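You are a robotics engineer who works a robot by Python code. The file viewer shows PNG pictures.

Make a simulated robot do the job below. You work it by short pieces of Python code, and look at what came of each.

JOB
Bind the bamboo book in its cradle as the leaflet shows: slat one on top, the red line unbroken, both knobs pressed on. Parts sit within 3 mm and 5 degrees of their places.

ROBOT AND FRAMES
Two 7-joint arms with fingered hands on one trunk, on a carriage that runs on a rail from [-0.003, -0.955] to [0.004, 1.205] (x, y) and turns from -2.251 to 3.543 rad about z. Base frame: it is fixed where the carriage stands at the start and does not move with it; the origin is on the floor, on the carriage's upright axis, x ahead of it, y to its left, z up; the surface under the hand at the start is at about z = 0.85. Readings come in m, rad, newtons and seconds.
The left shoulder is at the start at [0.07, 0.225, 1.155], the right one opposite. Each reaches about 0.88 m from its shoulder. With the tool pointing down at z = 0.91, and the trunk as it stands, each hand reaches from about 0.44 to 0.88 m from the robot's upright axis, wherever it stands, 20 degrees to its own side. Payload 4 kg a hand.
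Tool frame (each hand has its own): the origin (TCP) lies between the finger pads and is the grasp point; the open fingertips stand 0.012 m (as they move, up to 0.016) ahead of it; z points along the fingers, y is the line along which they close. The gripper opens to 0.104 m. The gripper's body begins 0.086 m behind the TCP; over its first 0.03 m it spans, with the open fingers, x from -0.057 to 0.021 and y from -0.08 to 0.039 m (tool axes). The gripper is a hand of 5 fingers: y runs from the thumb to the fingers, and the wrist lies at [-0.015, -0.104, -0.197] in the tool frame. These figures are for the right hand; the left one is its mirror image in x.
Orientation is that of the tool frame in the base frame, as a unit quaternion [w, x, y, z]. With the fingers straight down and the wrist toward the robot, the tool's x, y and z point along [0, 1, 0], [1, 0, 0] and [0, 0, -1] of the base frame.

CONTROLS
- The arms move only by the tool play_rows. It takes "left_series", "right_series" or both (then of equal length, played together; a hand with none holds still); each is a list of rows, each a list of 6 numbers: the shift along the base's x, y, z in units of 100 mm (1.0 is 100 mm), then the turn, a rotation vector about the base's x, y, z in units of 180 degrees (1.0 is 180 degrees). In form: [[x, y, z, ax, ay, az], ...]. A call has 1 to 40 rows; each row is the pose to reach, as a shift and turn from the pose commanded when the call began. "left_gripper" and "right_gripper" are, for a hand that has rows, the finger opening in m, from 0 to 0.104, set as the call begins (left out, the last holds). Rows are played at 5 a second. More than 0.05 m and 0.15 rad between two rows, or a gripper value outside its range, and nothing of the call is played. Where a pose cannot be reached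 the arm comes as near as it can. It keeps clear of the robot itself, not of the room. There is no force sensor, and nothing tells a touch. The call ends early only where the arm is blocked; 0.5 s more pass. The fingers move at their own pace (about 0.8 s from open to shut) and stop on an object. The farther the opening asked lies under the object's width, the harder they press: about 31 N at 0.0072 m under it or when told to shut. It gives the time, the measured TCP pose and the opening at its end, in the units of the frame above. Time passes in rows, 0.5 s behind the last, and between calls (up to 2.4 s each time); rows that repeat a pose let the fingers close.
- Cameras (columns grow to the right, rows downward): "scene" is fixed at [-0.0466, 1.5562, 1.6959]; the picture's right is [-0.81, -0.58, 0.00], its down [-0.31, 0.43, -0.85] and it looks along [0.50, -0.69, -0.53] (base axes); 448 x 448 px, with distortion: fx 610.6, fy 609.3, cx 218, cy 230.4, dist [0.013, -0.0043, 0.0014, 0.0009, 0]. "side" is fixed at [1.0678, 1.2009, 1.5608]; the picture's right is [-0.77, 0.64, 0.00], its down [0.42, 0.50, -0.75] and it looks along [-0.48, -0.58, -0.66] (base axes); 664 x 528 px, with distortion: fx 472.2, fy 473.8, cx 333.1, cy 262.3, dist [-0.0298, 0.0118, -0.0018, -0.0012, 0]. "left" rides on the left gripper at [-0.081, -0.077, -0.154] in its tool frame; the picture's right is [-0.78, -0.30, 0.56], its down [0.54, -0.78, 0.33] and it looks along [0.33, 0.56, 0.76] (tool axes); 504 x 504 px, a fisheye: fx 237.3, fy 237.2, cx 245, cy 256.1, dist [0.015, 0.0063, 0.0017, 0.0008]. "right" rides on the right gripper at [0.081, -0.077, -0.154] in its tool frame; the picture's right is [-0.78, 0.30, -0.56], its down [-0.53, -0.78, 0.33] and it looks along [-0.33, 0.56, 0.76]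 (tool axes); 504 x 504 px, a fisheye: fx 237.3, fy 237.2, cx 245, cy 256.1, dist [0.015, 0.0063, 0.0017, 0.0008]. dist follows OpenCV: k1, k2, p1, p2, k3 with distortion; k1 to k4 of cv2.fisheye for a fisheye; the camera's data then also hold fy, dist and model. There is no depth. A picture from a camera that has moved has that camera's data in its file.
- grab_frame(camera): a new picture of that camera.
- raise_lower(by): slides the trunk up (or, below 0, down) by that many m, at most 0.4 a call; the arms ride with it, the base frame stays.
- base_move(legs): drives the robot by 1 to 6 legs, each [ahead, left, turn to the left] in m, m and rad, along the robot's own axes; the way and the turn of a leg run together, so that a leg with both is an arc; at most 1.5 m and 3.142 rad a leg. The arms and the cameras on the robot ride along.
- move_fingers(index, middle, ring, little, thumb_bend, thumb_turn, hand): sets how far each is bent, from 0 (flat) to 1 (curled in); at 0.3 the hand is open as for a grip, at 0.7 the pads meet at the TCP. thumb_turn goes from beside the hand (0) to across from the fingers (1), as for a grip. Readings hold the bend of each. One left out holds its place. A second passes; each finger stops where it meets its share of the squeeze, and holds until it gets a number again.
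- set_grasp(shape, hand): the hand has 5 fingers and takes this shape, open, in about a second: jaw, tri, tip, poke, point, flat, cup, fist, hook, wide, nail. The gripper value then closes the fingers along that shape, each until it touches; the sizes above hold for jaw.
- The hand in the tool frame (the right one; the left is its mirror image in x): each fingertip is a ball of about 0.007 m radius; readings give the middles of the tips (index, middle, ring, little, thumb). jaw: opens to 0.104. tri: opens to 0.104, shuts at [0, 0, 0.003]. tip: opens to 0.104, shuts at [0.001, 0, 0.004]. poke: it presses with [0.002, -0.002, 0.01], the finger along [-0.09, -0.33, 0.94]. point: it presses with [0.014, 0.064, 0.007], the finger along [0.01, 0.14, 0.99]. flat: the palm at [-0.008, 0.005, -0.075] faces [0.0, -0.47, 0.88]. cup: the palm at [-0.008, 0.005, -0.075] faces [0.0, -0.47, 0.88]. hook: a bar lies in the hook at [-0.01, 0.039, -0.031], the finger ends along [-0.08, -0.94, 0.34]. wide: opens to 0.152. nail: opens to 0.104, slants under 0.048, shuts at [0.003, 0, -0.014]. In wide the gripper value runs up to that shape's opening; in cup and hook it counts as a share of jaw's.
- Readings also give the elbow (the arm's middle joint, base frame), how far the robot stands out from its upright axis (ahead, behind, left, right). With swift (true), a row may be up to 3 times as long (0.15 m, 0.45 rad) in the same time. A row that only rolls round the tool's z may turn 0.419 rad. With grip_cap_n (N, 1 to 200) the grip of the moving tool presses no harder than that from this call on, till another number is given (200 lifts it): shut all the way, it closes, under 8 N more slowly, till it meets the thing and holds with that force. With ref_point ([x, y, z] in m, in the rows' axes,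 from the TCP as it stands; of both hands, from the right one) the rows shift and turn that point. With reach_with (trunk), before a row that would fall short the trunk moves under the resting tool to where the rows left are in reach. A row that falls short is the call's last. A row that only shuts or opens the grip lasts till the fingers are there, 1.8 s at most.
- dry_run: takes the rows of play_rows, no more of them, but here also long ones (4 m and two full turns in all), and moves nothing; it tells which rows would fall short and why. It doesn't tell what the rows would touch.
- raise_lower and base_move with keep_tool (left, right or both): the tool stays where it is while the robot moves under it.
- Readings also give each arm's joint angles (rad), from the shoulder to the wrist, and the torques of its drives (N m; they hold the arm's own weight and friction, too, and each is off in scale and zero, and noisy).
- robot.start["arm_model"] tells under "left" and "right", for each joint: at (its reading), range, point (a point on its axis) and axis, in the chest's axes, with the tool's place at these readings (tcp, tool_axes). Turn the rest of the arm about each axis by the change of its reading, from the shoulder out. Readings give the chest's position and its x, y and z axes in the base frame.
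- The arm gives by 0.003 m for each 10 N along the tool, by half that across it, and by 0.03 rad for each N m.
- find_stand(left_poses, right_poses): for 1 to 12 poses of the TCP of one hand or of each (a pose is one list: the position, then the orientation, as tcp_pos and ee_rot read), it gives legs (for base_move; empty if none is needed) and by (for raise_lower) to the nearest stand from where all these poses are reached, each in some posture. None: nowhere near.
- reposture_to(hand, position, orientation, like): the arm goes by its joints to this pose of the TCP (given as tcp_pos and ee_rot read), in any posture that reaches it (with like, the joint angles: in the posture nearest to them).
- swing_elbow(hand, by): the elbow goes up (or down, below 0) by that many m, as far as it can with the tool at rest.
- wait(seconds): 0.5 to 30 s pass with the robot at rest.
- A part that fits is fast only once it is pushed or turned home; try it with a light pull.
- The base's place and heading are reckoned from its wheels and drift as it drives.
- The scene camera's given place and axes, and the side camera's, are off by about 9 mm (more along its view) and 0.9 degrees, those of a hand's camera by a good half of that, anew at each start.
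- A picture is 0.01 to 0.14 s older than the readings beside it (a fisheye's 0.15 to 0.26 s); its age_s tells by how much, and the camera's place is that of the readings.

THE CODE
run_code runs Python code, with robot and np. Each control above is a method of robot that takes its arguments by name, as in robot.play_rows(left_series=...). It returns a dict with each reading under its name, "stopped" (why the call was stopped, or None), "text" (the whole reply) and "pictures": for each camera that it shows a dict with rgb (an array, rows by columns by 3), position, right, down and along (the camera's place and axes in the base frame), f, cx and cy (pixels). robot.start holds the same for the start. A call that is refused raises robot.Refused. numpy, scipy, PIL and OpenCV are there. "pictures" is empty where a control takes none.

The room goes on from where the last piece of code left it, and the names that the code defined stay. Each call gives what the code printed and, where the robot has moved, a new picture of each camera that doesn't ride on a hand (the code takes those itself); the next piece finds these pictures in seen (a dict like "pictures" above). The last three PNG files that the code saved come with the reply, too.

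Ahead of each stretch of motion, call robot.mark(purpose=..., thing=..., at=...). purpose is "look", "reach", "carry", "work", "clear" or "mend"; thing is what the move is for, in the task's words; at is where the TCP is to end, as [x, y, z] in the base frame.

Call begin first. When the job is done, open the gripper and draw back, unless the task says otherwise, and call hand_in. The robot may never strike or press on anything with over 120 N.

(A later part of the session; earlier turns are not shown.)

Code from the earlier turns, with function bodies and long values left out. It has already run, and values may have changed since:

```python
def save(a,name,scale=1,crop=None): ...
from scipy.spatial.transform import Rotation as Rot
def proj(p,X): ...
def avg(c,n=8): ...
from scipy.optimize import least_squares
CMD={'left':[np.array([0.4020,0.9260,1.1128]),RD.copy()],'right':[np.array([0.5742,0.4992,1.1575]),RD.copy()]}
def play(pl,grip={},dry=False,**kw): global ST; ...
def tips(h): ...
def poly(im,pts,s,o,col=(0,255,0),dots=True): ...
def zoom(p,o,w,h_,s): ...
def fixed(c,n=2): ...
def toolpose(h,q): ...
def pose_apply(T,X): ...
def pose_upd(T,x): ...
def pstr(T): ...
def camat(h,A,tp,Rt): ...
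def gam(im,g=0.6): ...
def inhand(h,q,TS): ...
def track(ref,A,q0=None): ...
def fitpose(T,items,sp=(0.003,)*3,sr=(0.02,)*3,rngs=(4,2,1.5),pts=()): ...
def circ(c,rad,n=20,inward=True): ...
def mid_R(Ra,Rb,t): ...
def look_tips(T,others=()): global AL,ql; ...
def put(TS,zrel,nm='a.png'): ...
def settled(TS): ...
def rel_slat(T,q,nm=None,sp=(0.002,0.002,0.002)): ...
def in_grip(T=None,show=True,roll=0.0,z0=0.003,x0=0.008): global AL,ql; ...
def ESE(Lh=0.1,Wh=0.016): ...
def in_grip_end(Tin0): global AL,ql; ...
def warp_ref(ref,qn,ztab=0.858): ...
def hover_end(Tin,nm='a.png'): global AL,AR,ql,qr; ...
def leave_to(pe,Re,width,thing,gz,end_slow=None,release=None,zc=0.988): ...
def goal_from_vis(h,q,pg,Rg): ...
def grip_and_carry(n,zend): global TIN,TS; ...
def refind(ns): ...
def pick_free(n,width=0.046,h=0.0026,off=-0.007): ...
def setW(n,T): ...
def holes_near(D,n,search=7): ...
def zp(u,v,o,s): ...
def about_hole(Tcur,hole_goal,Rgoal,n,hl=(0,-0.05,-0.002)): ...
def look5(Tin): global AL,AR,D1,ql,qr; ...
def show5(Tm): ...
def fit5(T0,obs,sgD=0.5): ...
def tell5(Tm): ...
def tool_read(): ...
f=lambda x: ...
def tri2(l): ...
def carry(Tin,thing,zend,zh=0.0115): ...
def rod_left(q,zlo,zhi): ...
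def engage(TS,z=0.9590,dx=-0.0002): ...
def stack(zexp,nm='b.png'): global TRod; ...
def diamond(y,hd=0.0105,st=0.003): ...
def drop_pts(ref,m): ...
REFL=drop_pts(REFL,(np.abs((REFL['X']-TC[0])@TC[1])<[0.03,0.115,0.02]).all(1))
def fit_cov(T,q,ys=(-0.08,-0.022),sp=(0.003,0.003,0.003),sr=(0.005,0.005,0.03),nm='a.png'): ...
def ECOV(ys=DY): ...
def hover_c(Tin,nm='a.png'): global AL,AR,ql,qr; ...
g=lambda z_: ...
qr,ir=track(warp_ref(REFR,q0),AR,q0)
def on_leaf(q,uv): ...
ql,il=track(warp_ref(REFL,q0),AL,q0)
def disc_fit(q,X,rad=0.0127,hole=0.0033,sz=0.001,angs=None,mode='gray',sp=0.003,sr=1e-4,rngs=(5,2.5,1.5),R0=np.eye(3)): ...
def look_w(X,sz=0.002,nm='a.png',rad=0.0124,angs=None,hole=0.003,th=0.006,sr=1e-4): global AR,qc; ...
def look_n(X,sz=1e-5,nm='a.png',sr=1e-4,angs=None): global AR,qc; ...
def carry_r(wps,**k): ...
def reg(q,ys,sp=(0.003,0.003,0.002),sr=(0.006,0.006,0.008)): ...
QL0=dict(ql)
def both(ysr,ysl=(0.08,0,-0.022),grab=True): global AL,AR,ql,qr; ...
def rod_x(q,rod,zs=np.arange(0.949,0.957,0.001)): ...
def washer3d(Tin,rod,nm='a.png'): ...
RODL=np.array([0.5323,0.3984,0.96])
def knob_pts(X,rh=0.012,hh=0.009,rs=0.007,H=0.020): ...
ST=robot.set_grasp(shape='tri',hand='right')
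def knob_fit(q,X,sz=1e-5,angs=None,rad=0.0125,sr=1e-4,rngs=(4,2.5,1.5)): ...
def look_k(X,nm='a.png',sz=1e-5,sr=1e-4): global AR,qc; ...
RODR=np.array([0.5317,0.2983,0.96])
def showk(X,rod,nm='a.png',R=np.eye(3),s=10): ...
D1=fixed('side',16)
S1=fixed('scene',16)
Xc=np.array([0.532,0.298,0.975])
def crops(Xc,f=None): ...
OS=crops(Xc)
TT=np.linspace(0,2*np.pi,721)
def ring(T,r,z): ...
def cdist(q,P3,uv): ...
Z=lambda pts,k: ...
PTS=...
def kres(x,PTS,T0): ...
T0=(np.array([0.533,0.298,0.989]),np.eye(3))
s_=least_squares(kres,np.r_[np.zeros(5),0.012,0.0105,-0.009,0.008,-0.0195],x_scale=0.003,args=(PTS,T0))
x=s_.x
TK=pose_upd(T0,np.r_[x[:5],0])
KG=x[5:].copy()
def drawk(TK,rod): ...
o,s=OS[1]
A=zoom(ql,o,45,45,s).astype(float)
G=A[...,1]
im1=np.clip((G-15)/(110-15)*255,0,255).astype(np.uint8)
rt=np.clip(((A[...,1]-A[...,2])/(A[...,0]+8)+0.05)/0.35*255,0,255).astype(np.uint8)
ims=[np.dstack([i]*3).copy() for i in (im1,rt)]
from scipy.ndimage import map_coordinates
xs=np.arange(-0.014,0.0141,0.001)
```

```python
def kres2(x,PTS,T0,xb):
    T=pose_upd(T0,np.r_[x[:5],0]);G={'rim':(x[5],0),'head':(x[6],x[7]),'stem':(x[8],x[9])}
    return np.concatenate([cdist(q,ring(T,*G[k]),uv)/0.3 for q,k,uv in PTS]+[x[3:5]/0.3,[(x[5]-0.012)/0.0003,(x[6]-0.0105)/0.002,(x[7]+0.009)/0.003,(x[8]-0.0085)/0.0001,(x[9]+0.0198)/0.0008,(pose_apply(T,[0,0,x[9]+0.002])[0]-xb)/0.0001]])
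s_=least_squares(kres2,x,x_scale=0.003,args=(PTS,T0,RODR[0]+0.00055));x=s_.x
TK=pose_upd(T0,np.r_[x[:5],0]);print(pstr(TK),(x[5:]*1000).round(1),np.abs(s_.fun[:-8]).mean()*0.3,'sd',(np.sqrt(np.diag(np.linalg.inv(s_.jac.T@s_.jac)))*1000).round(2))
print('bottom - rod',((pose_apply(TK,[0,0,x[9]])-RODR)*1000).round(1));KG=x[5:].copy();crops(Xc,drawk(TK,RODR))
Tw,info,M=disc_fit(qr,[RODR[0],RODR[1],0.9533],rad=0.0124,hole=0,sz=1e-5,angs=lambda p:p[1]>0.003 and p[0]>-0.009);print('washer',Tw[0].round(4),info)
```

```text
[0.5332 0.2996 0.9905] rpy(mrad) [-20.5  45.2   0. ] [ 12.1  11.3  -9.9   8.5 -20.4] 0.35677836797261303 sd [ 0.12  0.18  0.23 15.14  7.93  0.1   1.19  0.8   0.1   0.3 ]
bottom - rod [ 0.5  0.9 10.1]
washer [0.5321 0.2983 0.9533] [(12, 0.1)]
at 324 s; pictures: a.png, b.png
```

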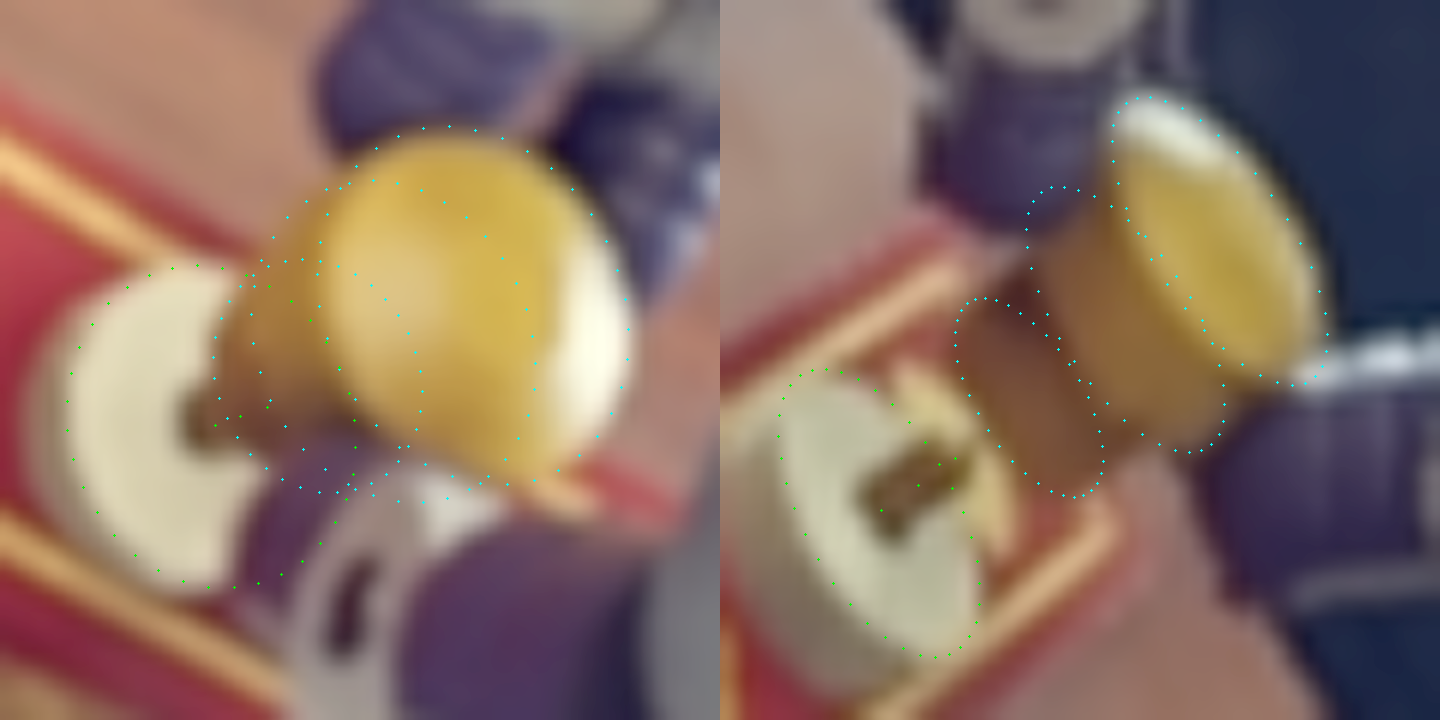

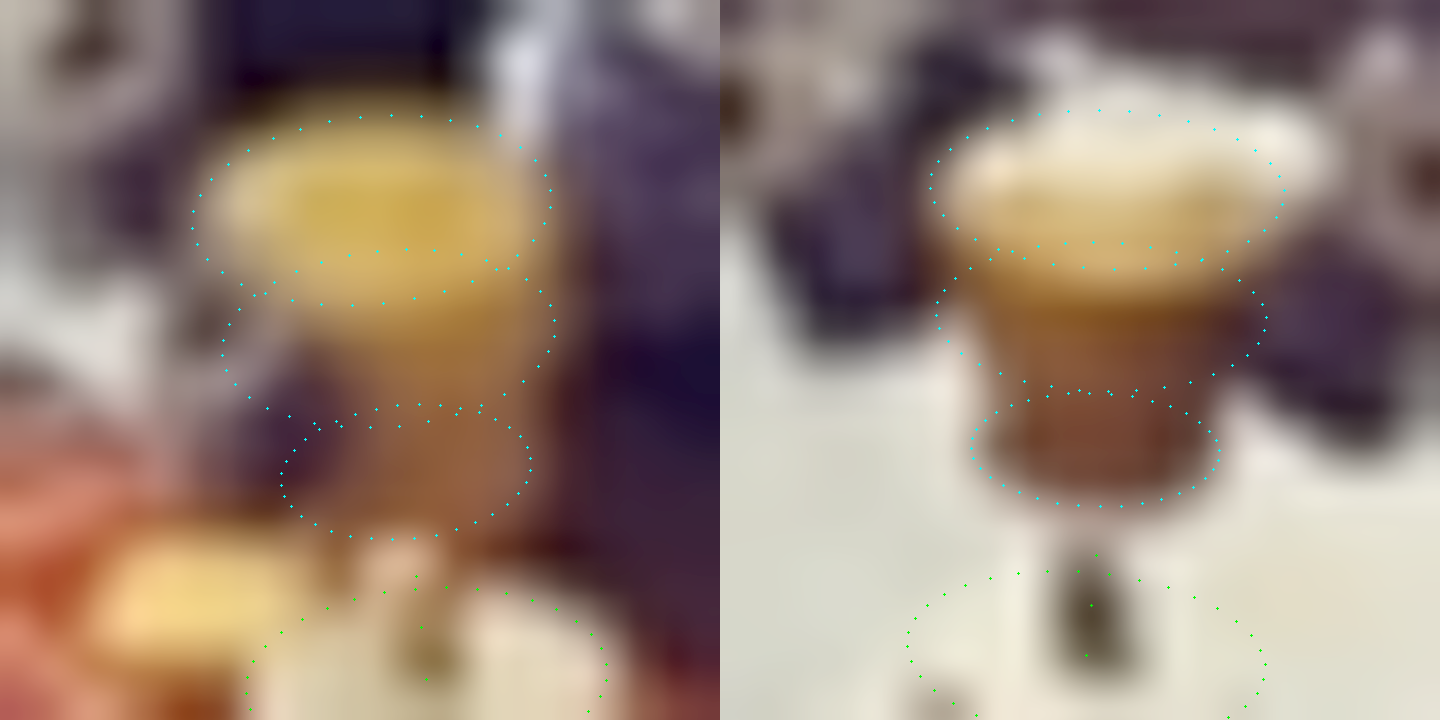

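```python
def knob_rows(TK,rod,zs,k=0.85,d=(0,0)):
    pb=pose_apply(TK,[0,0,KG[4]]);dR=Rot.from_rotvec(-k*Rot.from_matrix(TK[1]).as_rotvec()*[1,1,0]).as_matrix();p0,R0=CMD['right']
    return [(np.array([rod[0]+d[0],rod[1]+d[1],z])+dR@(p0-pb),dR@R0) for z in zs]
TinK=inhand('right',qr,TK)
w=knob_rows(TK,RODR,(0.9688,0.9665,0.964,0.9615,0.9595,0.9585,0.9585),d=(0.0002,0.0002))
w[0]=((w[0][0]+CMD['right'][0])/2,mid_R(CMD['right'][1],w[0][1],0.6))
r=play({'right':w});print(tips('right')[[0,1,4]].tolist(),r['right_joint torques'])
AL=avg('left',10);AR=avg('right',6);both((0.08,0.022,0,-0.022),grab=False);D1=fixed('side',6);S1=fixed('scene',8)
a,b=toolpose('right',qr);TKp=(a+b@TinK[0],b@TinK[1]);print(pstr(TKp));OS=crops(np.array([0.532,0.298,0.968]),drawk(TKp,RODR))
```

```text
right t 325.8 cmd [0.5297 0.2972 0.9768] read-cmd mm [-0.8 -0.8 -0.7] mrad [-5.  0. -3.] w 0.0158 stopped None
[[0.0075, 0.0156, 0.0037], [-0.0088, 0.0143, 0.0047], [0.0009, -0.0159, 0.0032]] [14.58, -1.83, 6.92, -1.81, -0.63, -0.26, -0.08]
reg (144, 192, 0.065) [(48, 0.27)] [ 0.4 -2.  -0.3] [(64, 0.09)] right vis-cmd [ 0.4 -0.7 -0.2] [-0.4  0.2 -2.4]
[0.5319 0.2982 0.9791] rpy(mrad) [-3.8  7.  -0.6]
at 326 s; pictures: scene, side, a.png, b.png
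```

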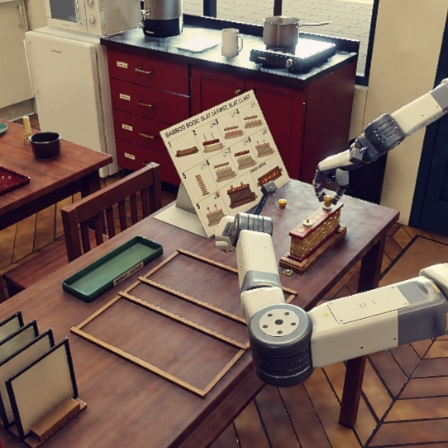

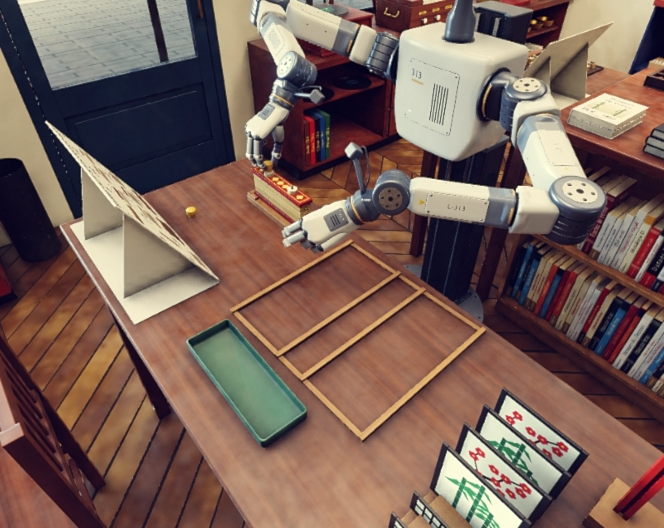

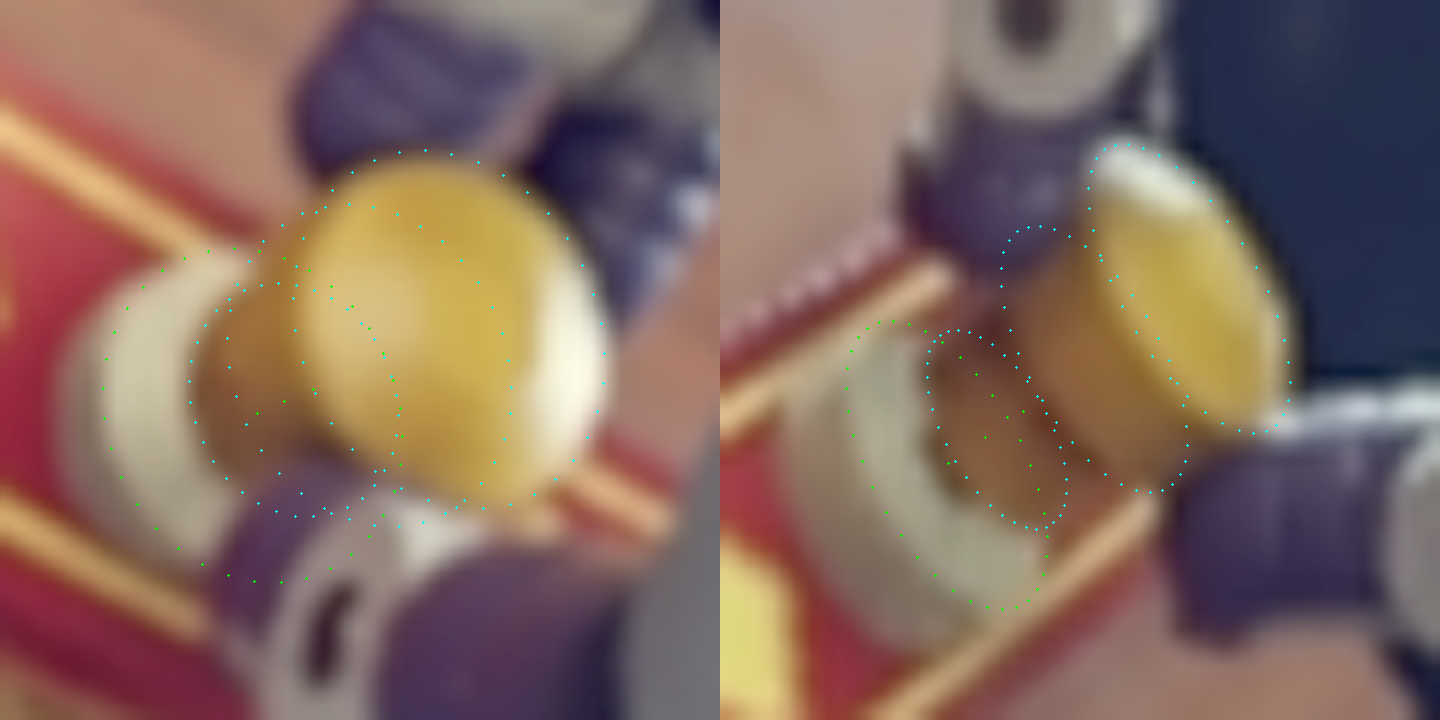

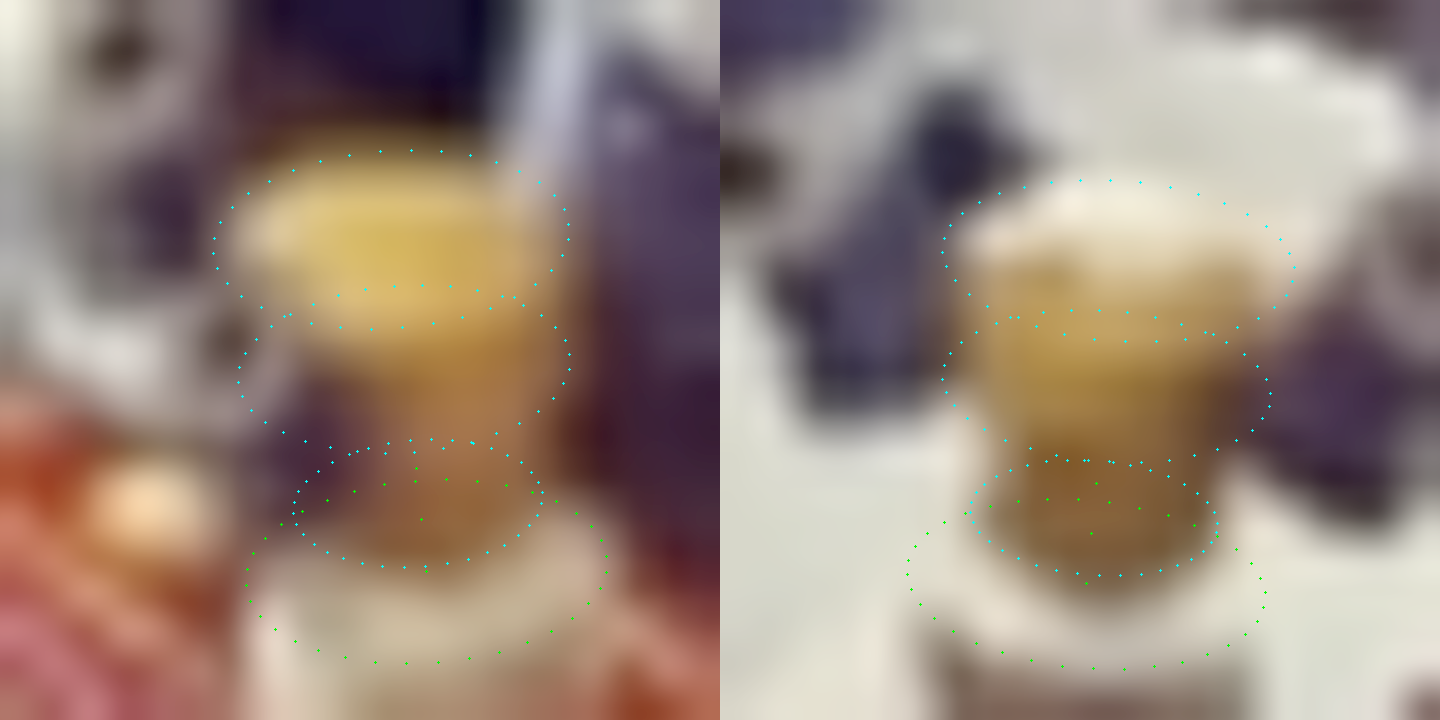

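```python
robot.mark(purpose="work",thing="press the first knob home",at=[0.5297,0.2972,0.967])
p0,R0=CMD['right']
r=play({'right':[(p0+[0,0,-z],R0) for z in (0.002,0.004,0.006,0.008,0.0095,0.010,0.010)]});print(tips('right')[[0,1,4]].tolist(),r['right_joint torques'])
def knob_z(rod,z0,ysr,ysl=(0.08,0,-0.022),show=True):
    global AL,AR,D1,S1,OS
    AL=avg('left',10);AR=avg('right',6);both(ysr,ysl,grab=False);D1=fixed('side',6);S1=fixed('scene',8)
    T0=(np.array([rod[0],rod[1],z0]),np.eye(3));out=[]
    for q,angs in ((ql,lambda p:p[1]>0.004),(qr,lambda p:p[1]>0.003 and -0.008<p[0]<0.008)):
        E=[e for e in circ([0,0,0],0.012,60,inward=False) if angs(e[0])]
        T,info,M=fitpose(T0,[(q,E,'slat',-1)],sp=(0.0002,0.0002,0.004),sr=(1e-4,)*3,rngs=(4,2.5,1.5));out.append(T[0][2]);print('rim z',T[0].round(4),info)
    TKz=(np.array([rod[0],rod[1],np.mean(out)]),np.eye(3))
    if show: OS=crops(np.array([rod[0],rod[1],0.965]),drawk(TKz,rod))
    return out
knob_z(RODR+[0.0002,0,0],0.975,(0.08,0.022,0,-0.022))
```

```text
right t 327.3 cmd [0.5297 0.2972 0.9668] read-cmd mm [-0.5  0.4  5.2] mrad [-5. -3. -4.] w 0.0168 stopped None
[[0.0099, 0.0153, 0.0034], [-0.01, 0.0135, 0.0031], [0.0002, -0.0154, 0.003]] [9.85, -1.57, 3.8, -0.9, 0.17, -0.15, -0.26]
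reg (143, 192, 0.07) [(48, 0.27)] [ 0.4 -2.1  0. ] [(64, 0.1)] right vis-cmd [1.2 0.2 4.7] [ 1.3  0.1 -2.4]
rim z [0.5319 0.2983 0.9751] [(23, 0.13)]
rim z [0.532  0.2984 0.9762] [(13, 0.09)]
at 327 s; pictures: scene, side, a.png, b.png
```

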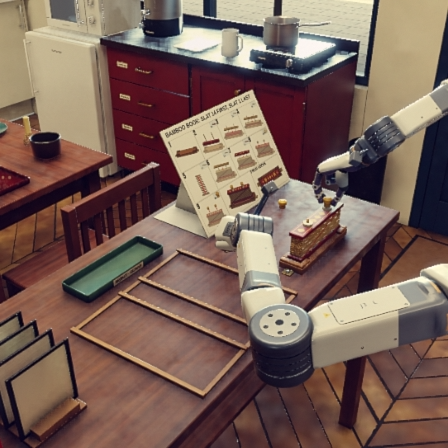

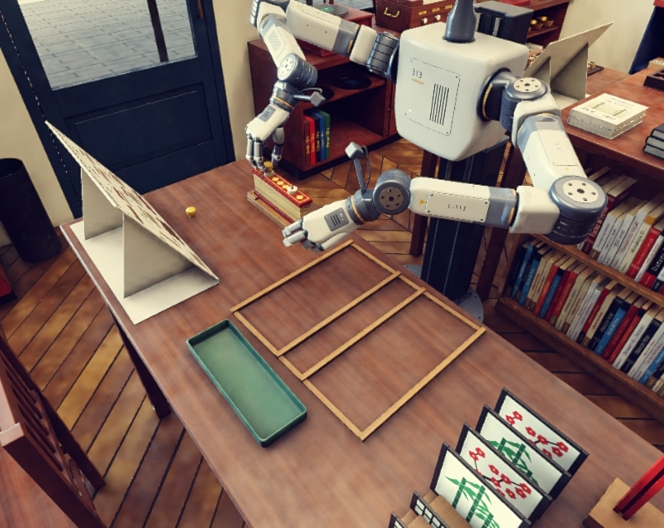

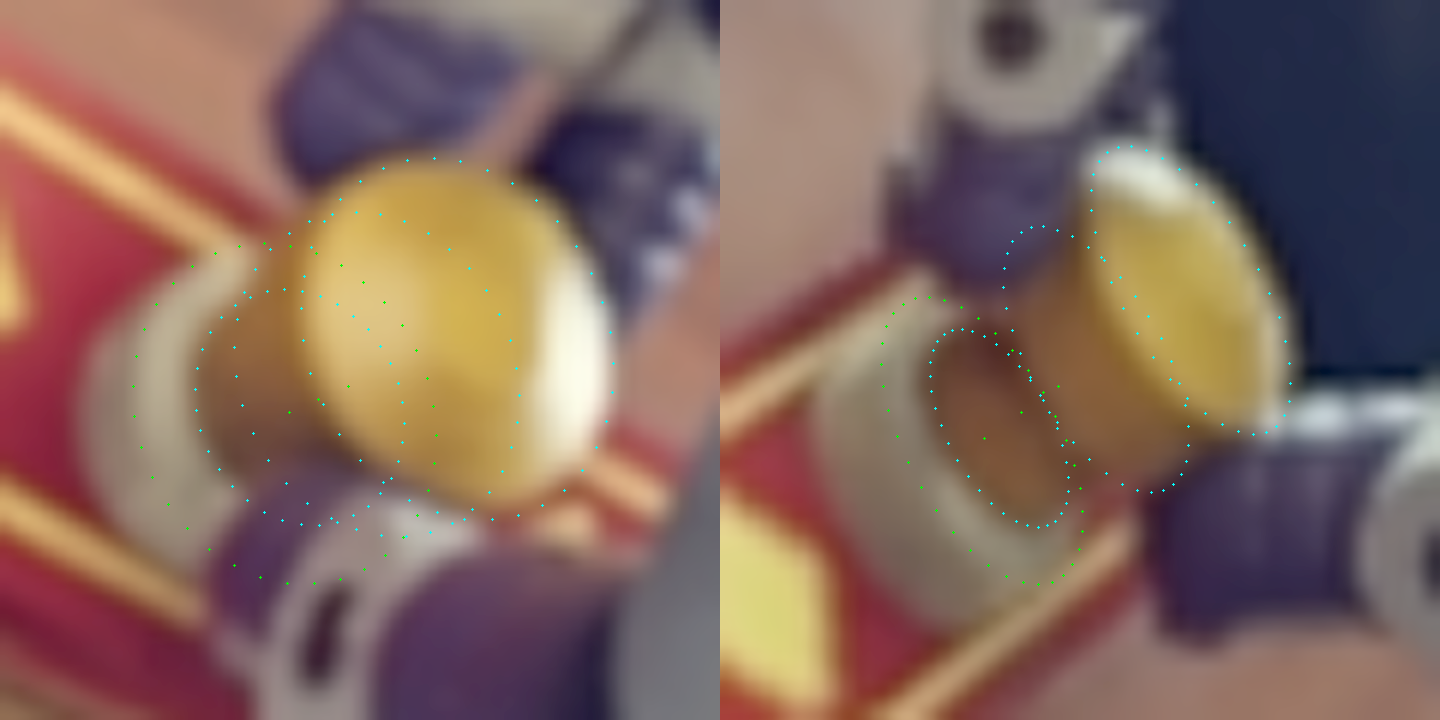

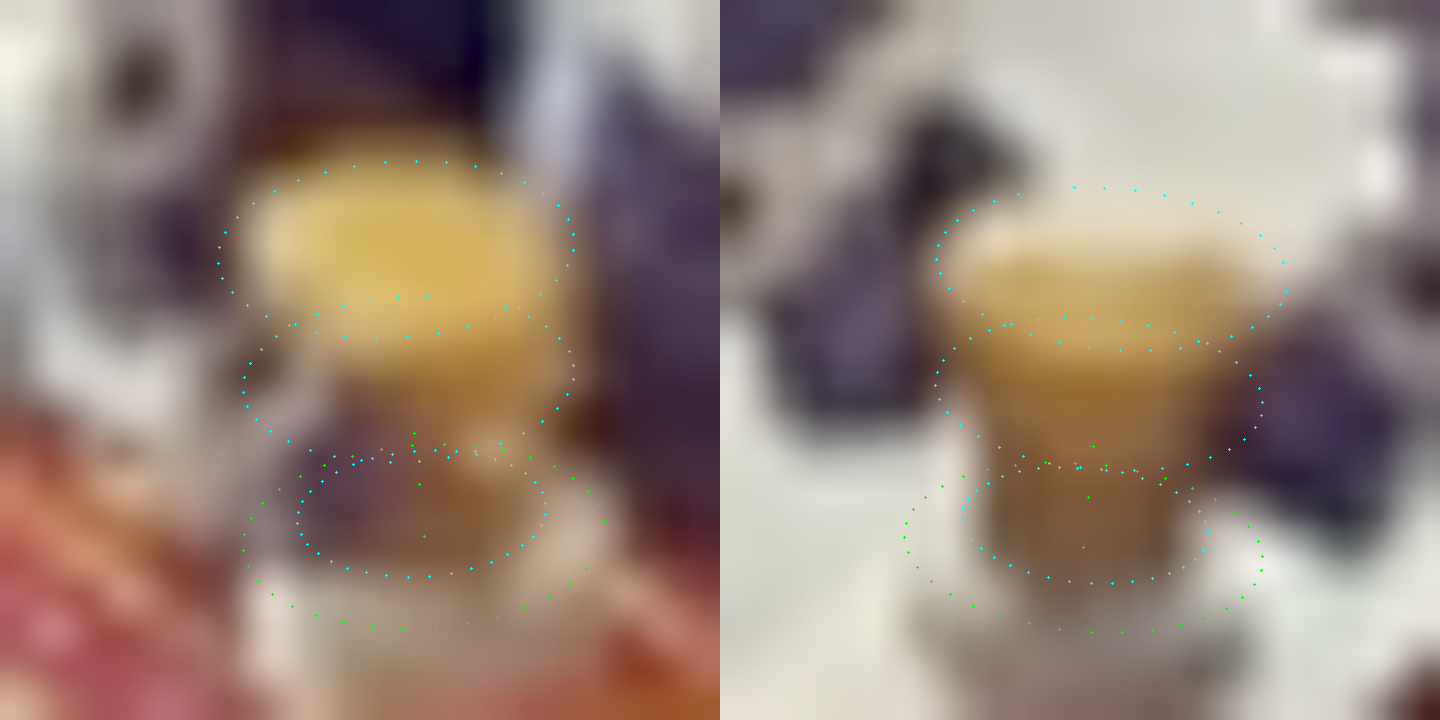

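```python
p0,R0=CMD['right']
r=play({'right':[(p0+[0,0,-z],R0) for z in (0.0,0.0015,0.003,0.0045,0.006,0.006)]},grip_cap_n=30);print(tips('right')[[0,1,4]].tolist(),r['right_joint torques'])
knob_z(RODR+[0.0002,0,0],0.9745,(0.08,0.022,0,-0.022))
```

```text
right t 329.0 cmd [0.5297 0.2972 0.9608] read-cmd mm [-1.4 -1.1  9.6] mrad [  1. -11.  -3.] w 0.0134 stopped None
[[0.0107, 0.0143, 0.0033], [-0.0049, 0.0141, 0.0025], [0.0001, -0.016, 0.0034]] [6.29, -4.54, 2.15, 1.72, 1.2, -1.08, -0.16]
reg (142, 192, 0.073) [(48, 0.29)] [ 0.4 -2.1 -0. ] [(17, 0.27)] right vis-cmd [ 0.5  2.1 -1.1] [ 0.8  0.3 -4.8]
rim z [0.5319 0.2983 0.9752] [(23, 0.17)]
rim z [0.5319 0.2983 0.9745] []
at 329 s; pictures: scene, side, a.png, b.png
```

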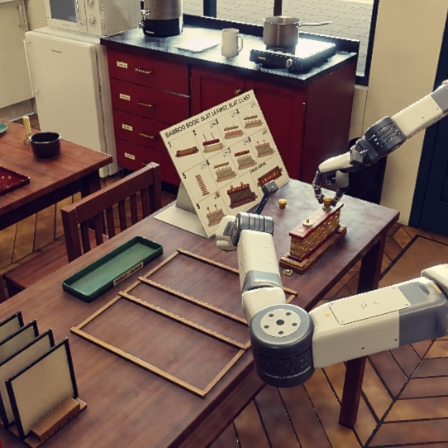

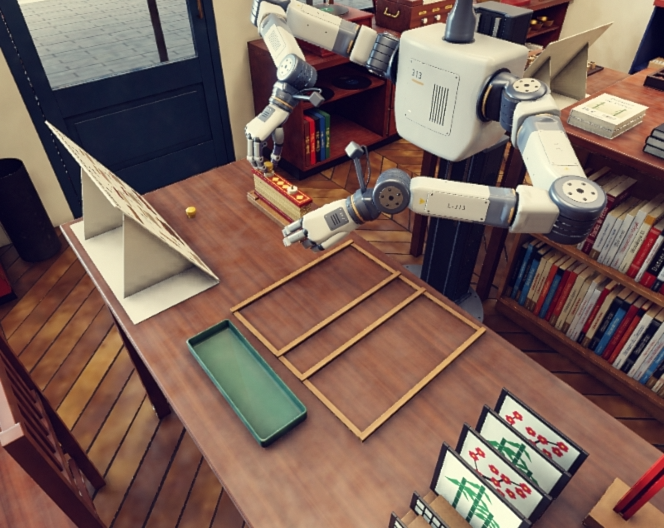

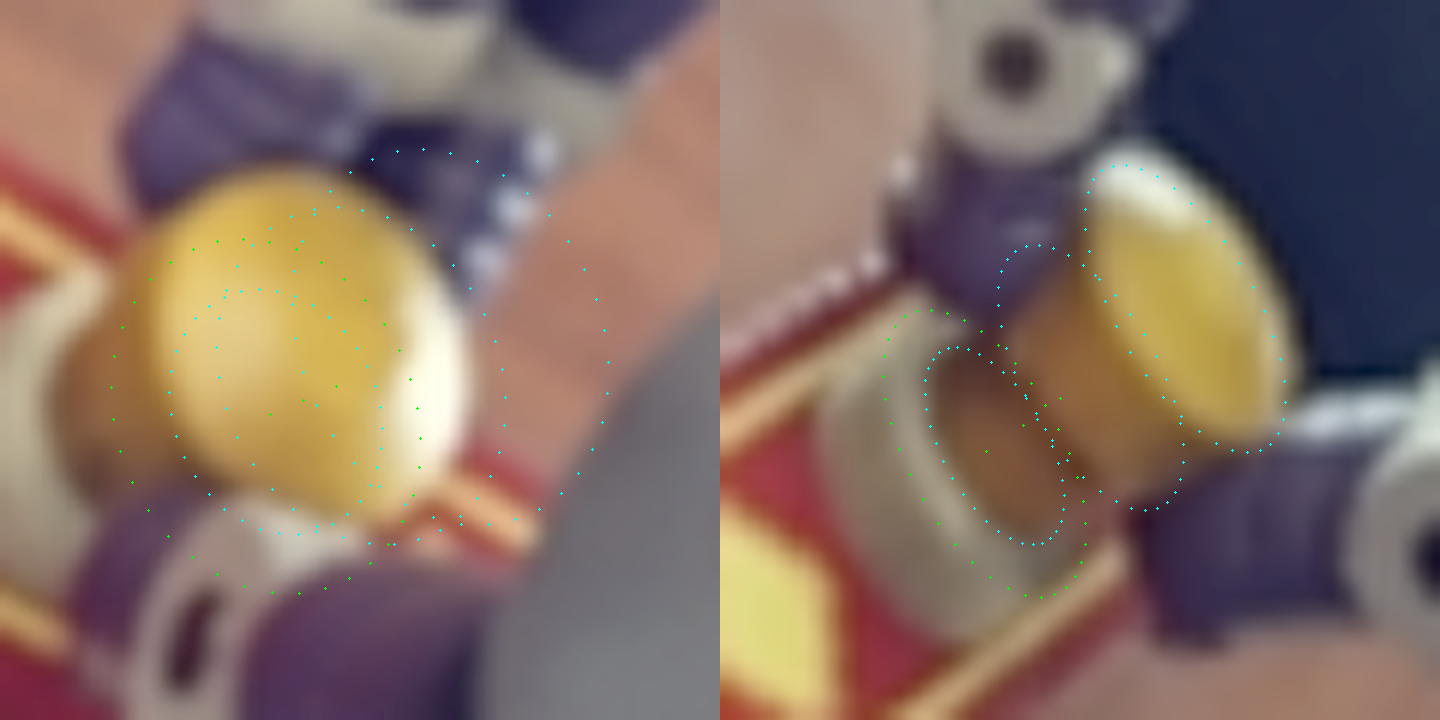

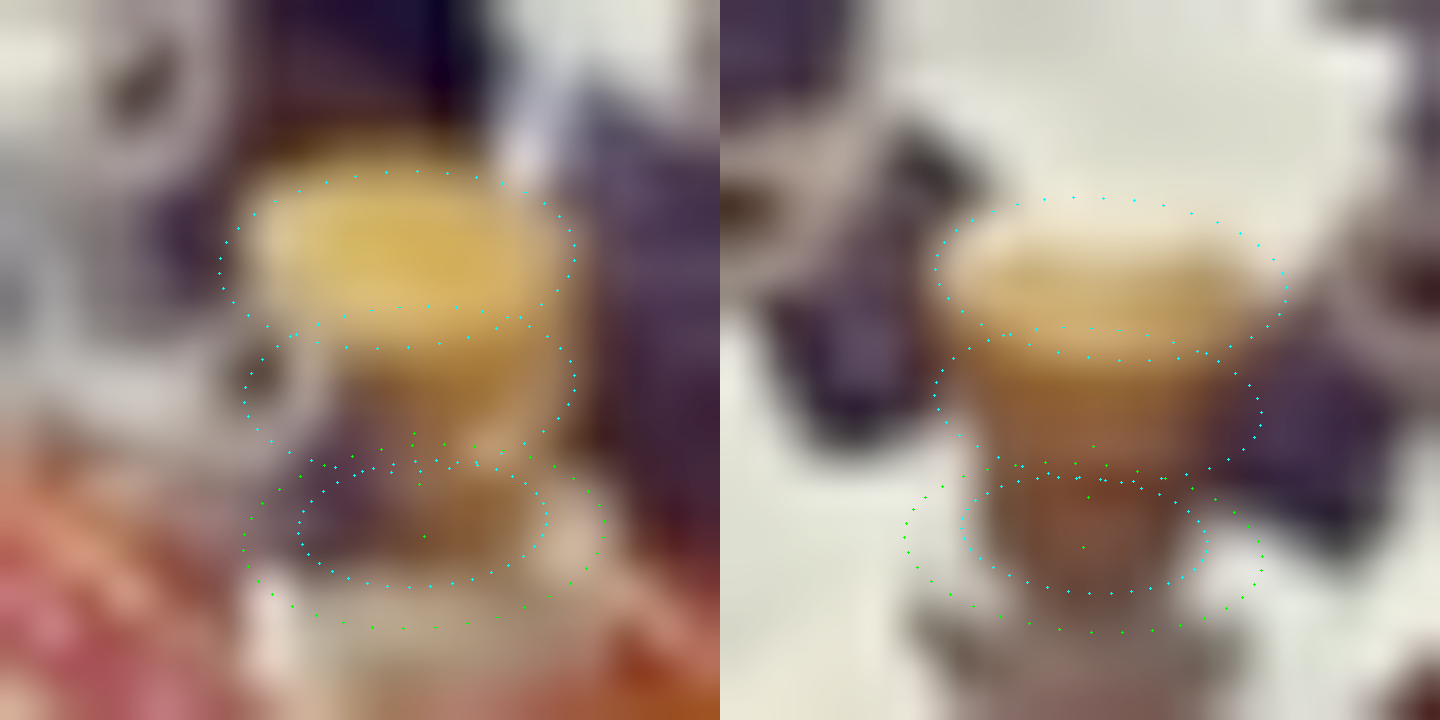

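```python
def cam_read(A):
    qw=ST['right_ee_rot'];return camat('right',A,np.array(ST['right_tcp_pos'])+[0.001,0.0003,0],Rot.from_quat([qw[1],qw[2],qw[3],qw[0]]).as_matrix())
def both(ysr,ysl=(0.08,0,-0.022),grab=True):
    global ql,qr,AL,AR
    if grab: AL=avg('left',6);AR=avg('right',6)
    q=dict(QL0);q.pop('g',None);q['rgb']=AL['rgb'];q,il0=track(warp_ref(REFL,QL0),AL,q)
    ez=ST['right_tcp_pos'][2]-CMD['right'][0][2]
    q0=cam_read(AR) if abs(ez)>0.0025 else camat('right',AR,*CMD['right'])
    ql,il=reg(q,ysl,sp=(0.002,0.002,0.002),sr=(0.003,0.003,0.004));qr,ir=reg(q0,ysr)
    a,b=toolpose('right',qr);print('reg',il0,il,((ql['position']-q['position'])*1000).round(1),ir,'right vis-cmd',((a-CMD['right'][0])*1000).round(1),(Rot.from_matrix(b@CMD['right'][1].T).as_rotvec()*1000).round(1))
knob_z(RODR+[0.0002,0,0],0.975,(0.08,0.022,0,-0.022))
def axis_profile(q,rod,r,zs):
    d=q['position']-rod;d[2]=0;d/=np.linalg.norm(d)
    P=proj(q,np.array([[rod[0]+d[0]*r,rod[1]+d[1]*r,z] for z in zs]))
    return np.stack([map_coordinates(q['rgb'][...,c].astype(float),[P[:,1],P[:,0]],order=3) for c in range(3)],1)
zs=np.arange(0.942,0.9625,0.001)
for nm,q in (('left',ql),('right',qr)):
    for rod,rn in ((RODR,'R'),(RODL,'L')):
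        if nm=='right' and rn=='L': pass
        print(nm,rn,'washer face r=12.4 G',axis_profile(q,rod,0.0124,zs)[:,1].round().astype(int).tolist())
    print(nm,'stem r=8.5 G',axis_profile(q,RODR,0.0085,zs)[:,1].round().astype(int).tolist())
print((zs*1000).round().astype(int).tolist())
```

```text
reg (141, 192, 0.073) [(48, 0.28)] [ 0.4 -2.2 -0.1] [(64, 0.11)] right vis-cmd [ 1.  -1.5  9.7] [  1.2 -10.5  -6.2]
rim z [0.5319 0.2983 0.9752] [(23, 0.18)]
rim z [0.532  0.2984 0.9758] [(13, 0.14)]
left R washer face r=12.4 G [106, 61, 36, 37, 53, 64, 70, 72, 74, 76, 81, 94, 111, 121, 110, 82, 59, 54, 54, 53, 52]
left L washer face r=12.4 G [33, 32, 32, 36, 44, 52, 59, 65, 68, 67, 71, 104, 169, 213, 222, 219, 218, 219, 214, 180, 121]
left stem r=8.5 G [34, 43, 58, 67, 71, 73, 74, 77, 83, 98, 115, 120, 105, 75, 57, 54, 54, 52, 51, 49, 43]
right R washer face r=12.4 G [30, 24, 28, 41, 57, 72, 84, 91, 95, 98, 101, 107, 113, 120, 124, 124, 122, 116, 105, 87, 67]
right L washer face r=12.4 G [174, 170, 156, 134, 110, 91, 80, 80, 89, 108, 137, 171, 203, 226, 238, 241, 241, 241, 241, 240, 239]
right stem r=8.5 G [90, 94, 97, 100, 104, 111, 117, 122, 124, 124, 120, 113, 100, 81, 63, 50, 44, 43, 43, 45, 51]
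[942, 943, 944, 945, 946, 947, 948, 949, 950, 951, 952, 953, 954, 955, 956, 957, 958, 959, 960, 961, 962]
at 329 s; pictures: a.png, b.png
```

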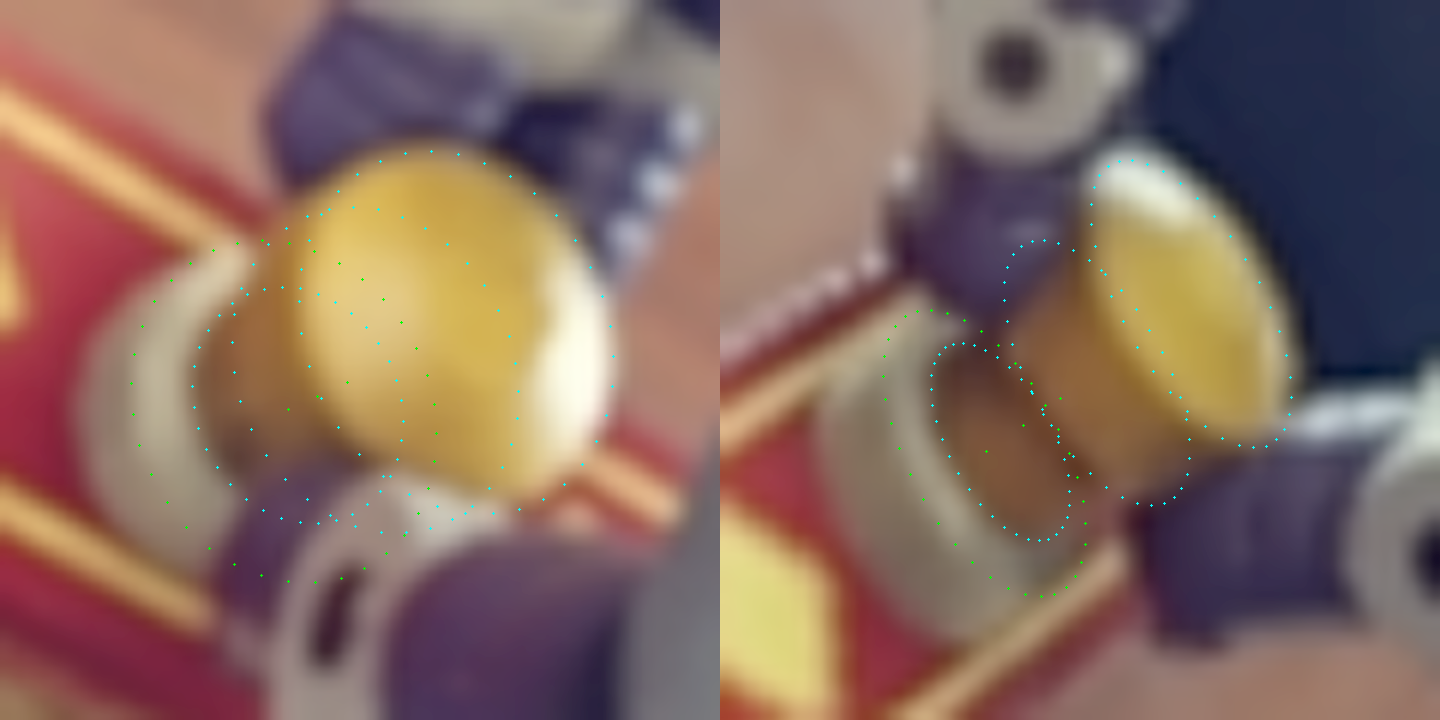

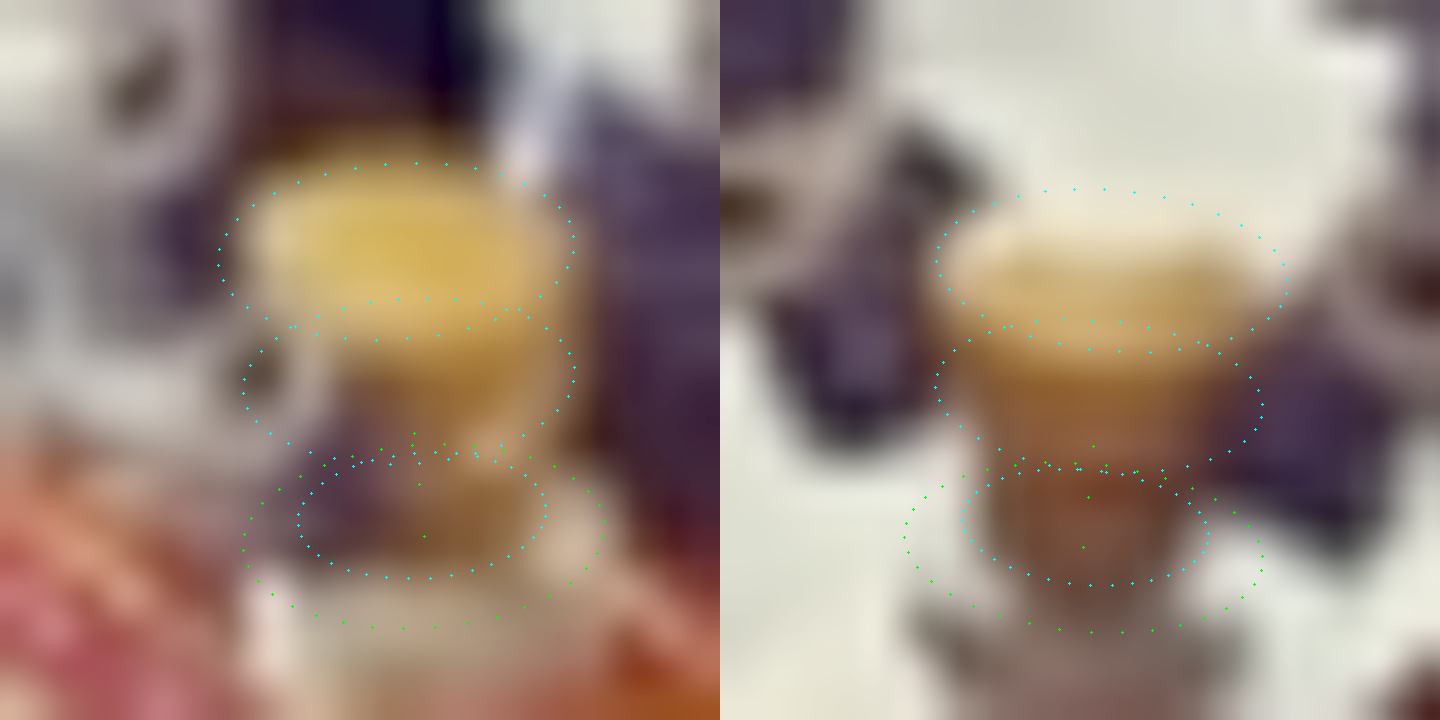

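```python
AL_press=avg('left',8)
robot.mark(purpose='work',thing='first knob: ease off and try with a light pull',at=[0.5297,0.2972,0.974])
p0,R0=CMD['right'][0].copy(),CMD['right'][1].copy()
pl=[(np.array([p0[0],p0[1],z]),R0) for z in (0.9645,0.968,0.9705,0.9720,0.9730,0.9740,0.9740)]
r=play({'right':pl},{'right':0.0},grip_cap_n=14)
print(tips('right')[[0,1,4]].tolist(),r['right_joint torques'])
AL_pull=avg('left',8)
c0=proj(ql,np.array([RODR[0],RODR[1],0.955])).astype(int);o=(c0[0]-35,c0[1]-30)
save(np.hstack([gam(zoom(A,o,70,70,10),0.7) for A in (AL_press,AL_pull)]),'a.png')
```

```text
right t 331.0 cmd [0.5297 0.2972 0.974 ] read-cmd mm [ 0.4 -1.7  0.8] mrad [-0.  4.  3.] w 0.0001 stopped None
[[0.0077, 0.0069, 0.0032], [-0.0092, 0.0029, 0.0029], [0.0024, -0.0021, 0.001]] [14.56, -2.16, 6.96, -1.52, -0.59, -0.13, -0.14]
at 331 s; pictures: scene, side, a.png
```

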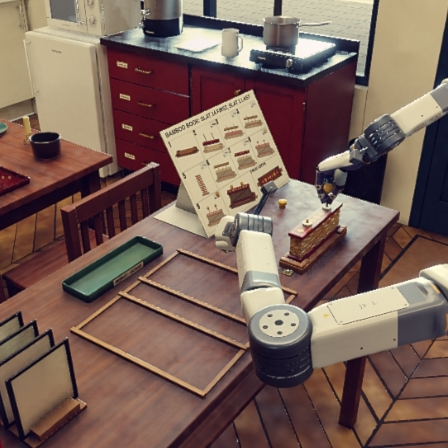

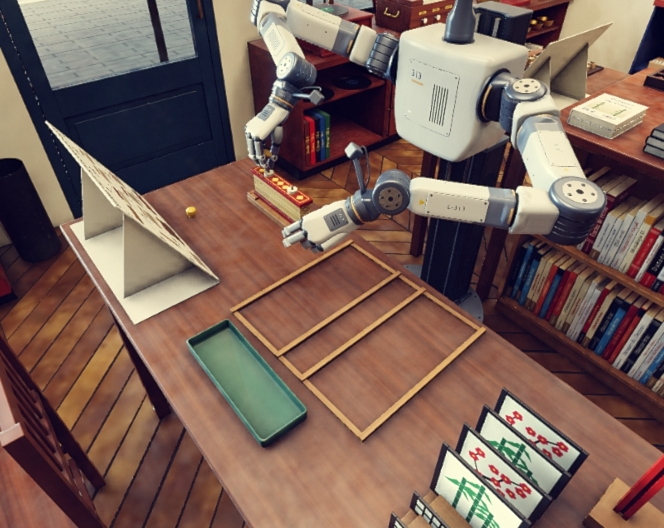

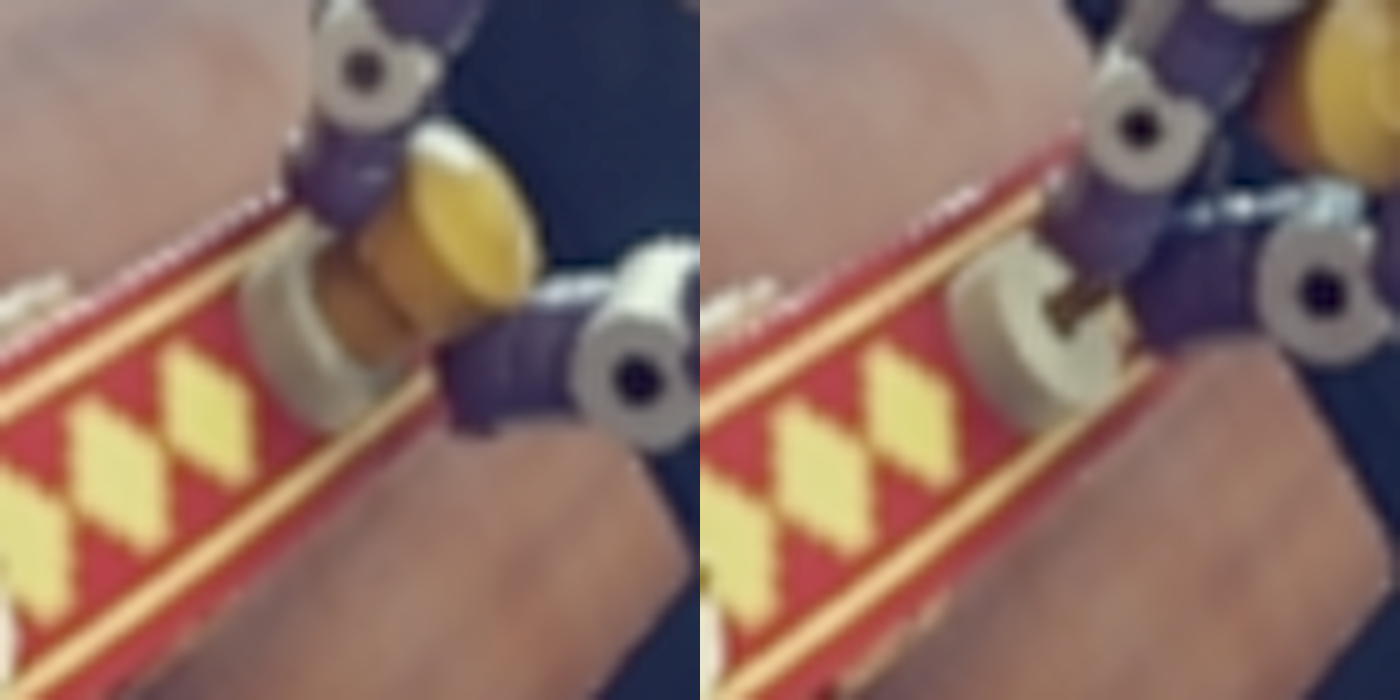

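```python
AR=avg('right',6);AL=avg('left',8);D1=fixed('side',6);S1=fixed('scene',8)
Xc=np.array([0.53,0.297,0.985])
c0=proj(ql,Xc).astype(int);o=(c0[0]-55,c0[1]-55);a=gam(zoom(AL,o,110,110,7),0.7)
b=gam(zoom(AR,(190,220),110,110,7),0.7)
save(np.hstack([a,b]),'a.png')
ims=[]
for q in (D1,S1):
    c0=proj(q,Xc).astype(int);ims.append(gam(zoom(q,(c0[0]-25,c0[1]-25),50,50,15),0.7))
save(np.hstack(ims),'b.png')
save(gam(AR['rgb'],0.8),'c.png',2)
print(ST['right_bend'],ST['right_fingertips'],o)
```

```text
[0.7, 0.71, 0.96, 0.97, 0.72, 1.0] [[0.0077, 0.0069, 0.0032], [-0.0092, 0.0029, 0.0029], [-0.0247, -0.007, -0.0564], [-0.0363, -0.0076, -0.063], [0.0024, -0.0021, 0.001]] (np.int64(416), np.int64(238))
at 331 s; pictures: a.png, b.png, c.png
```

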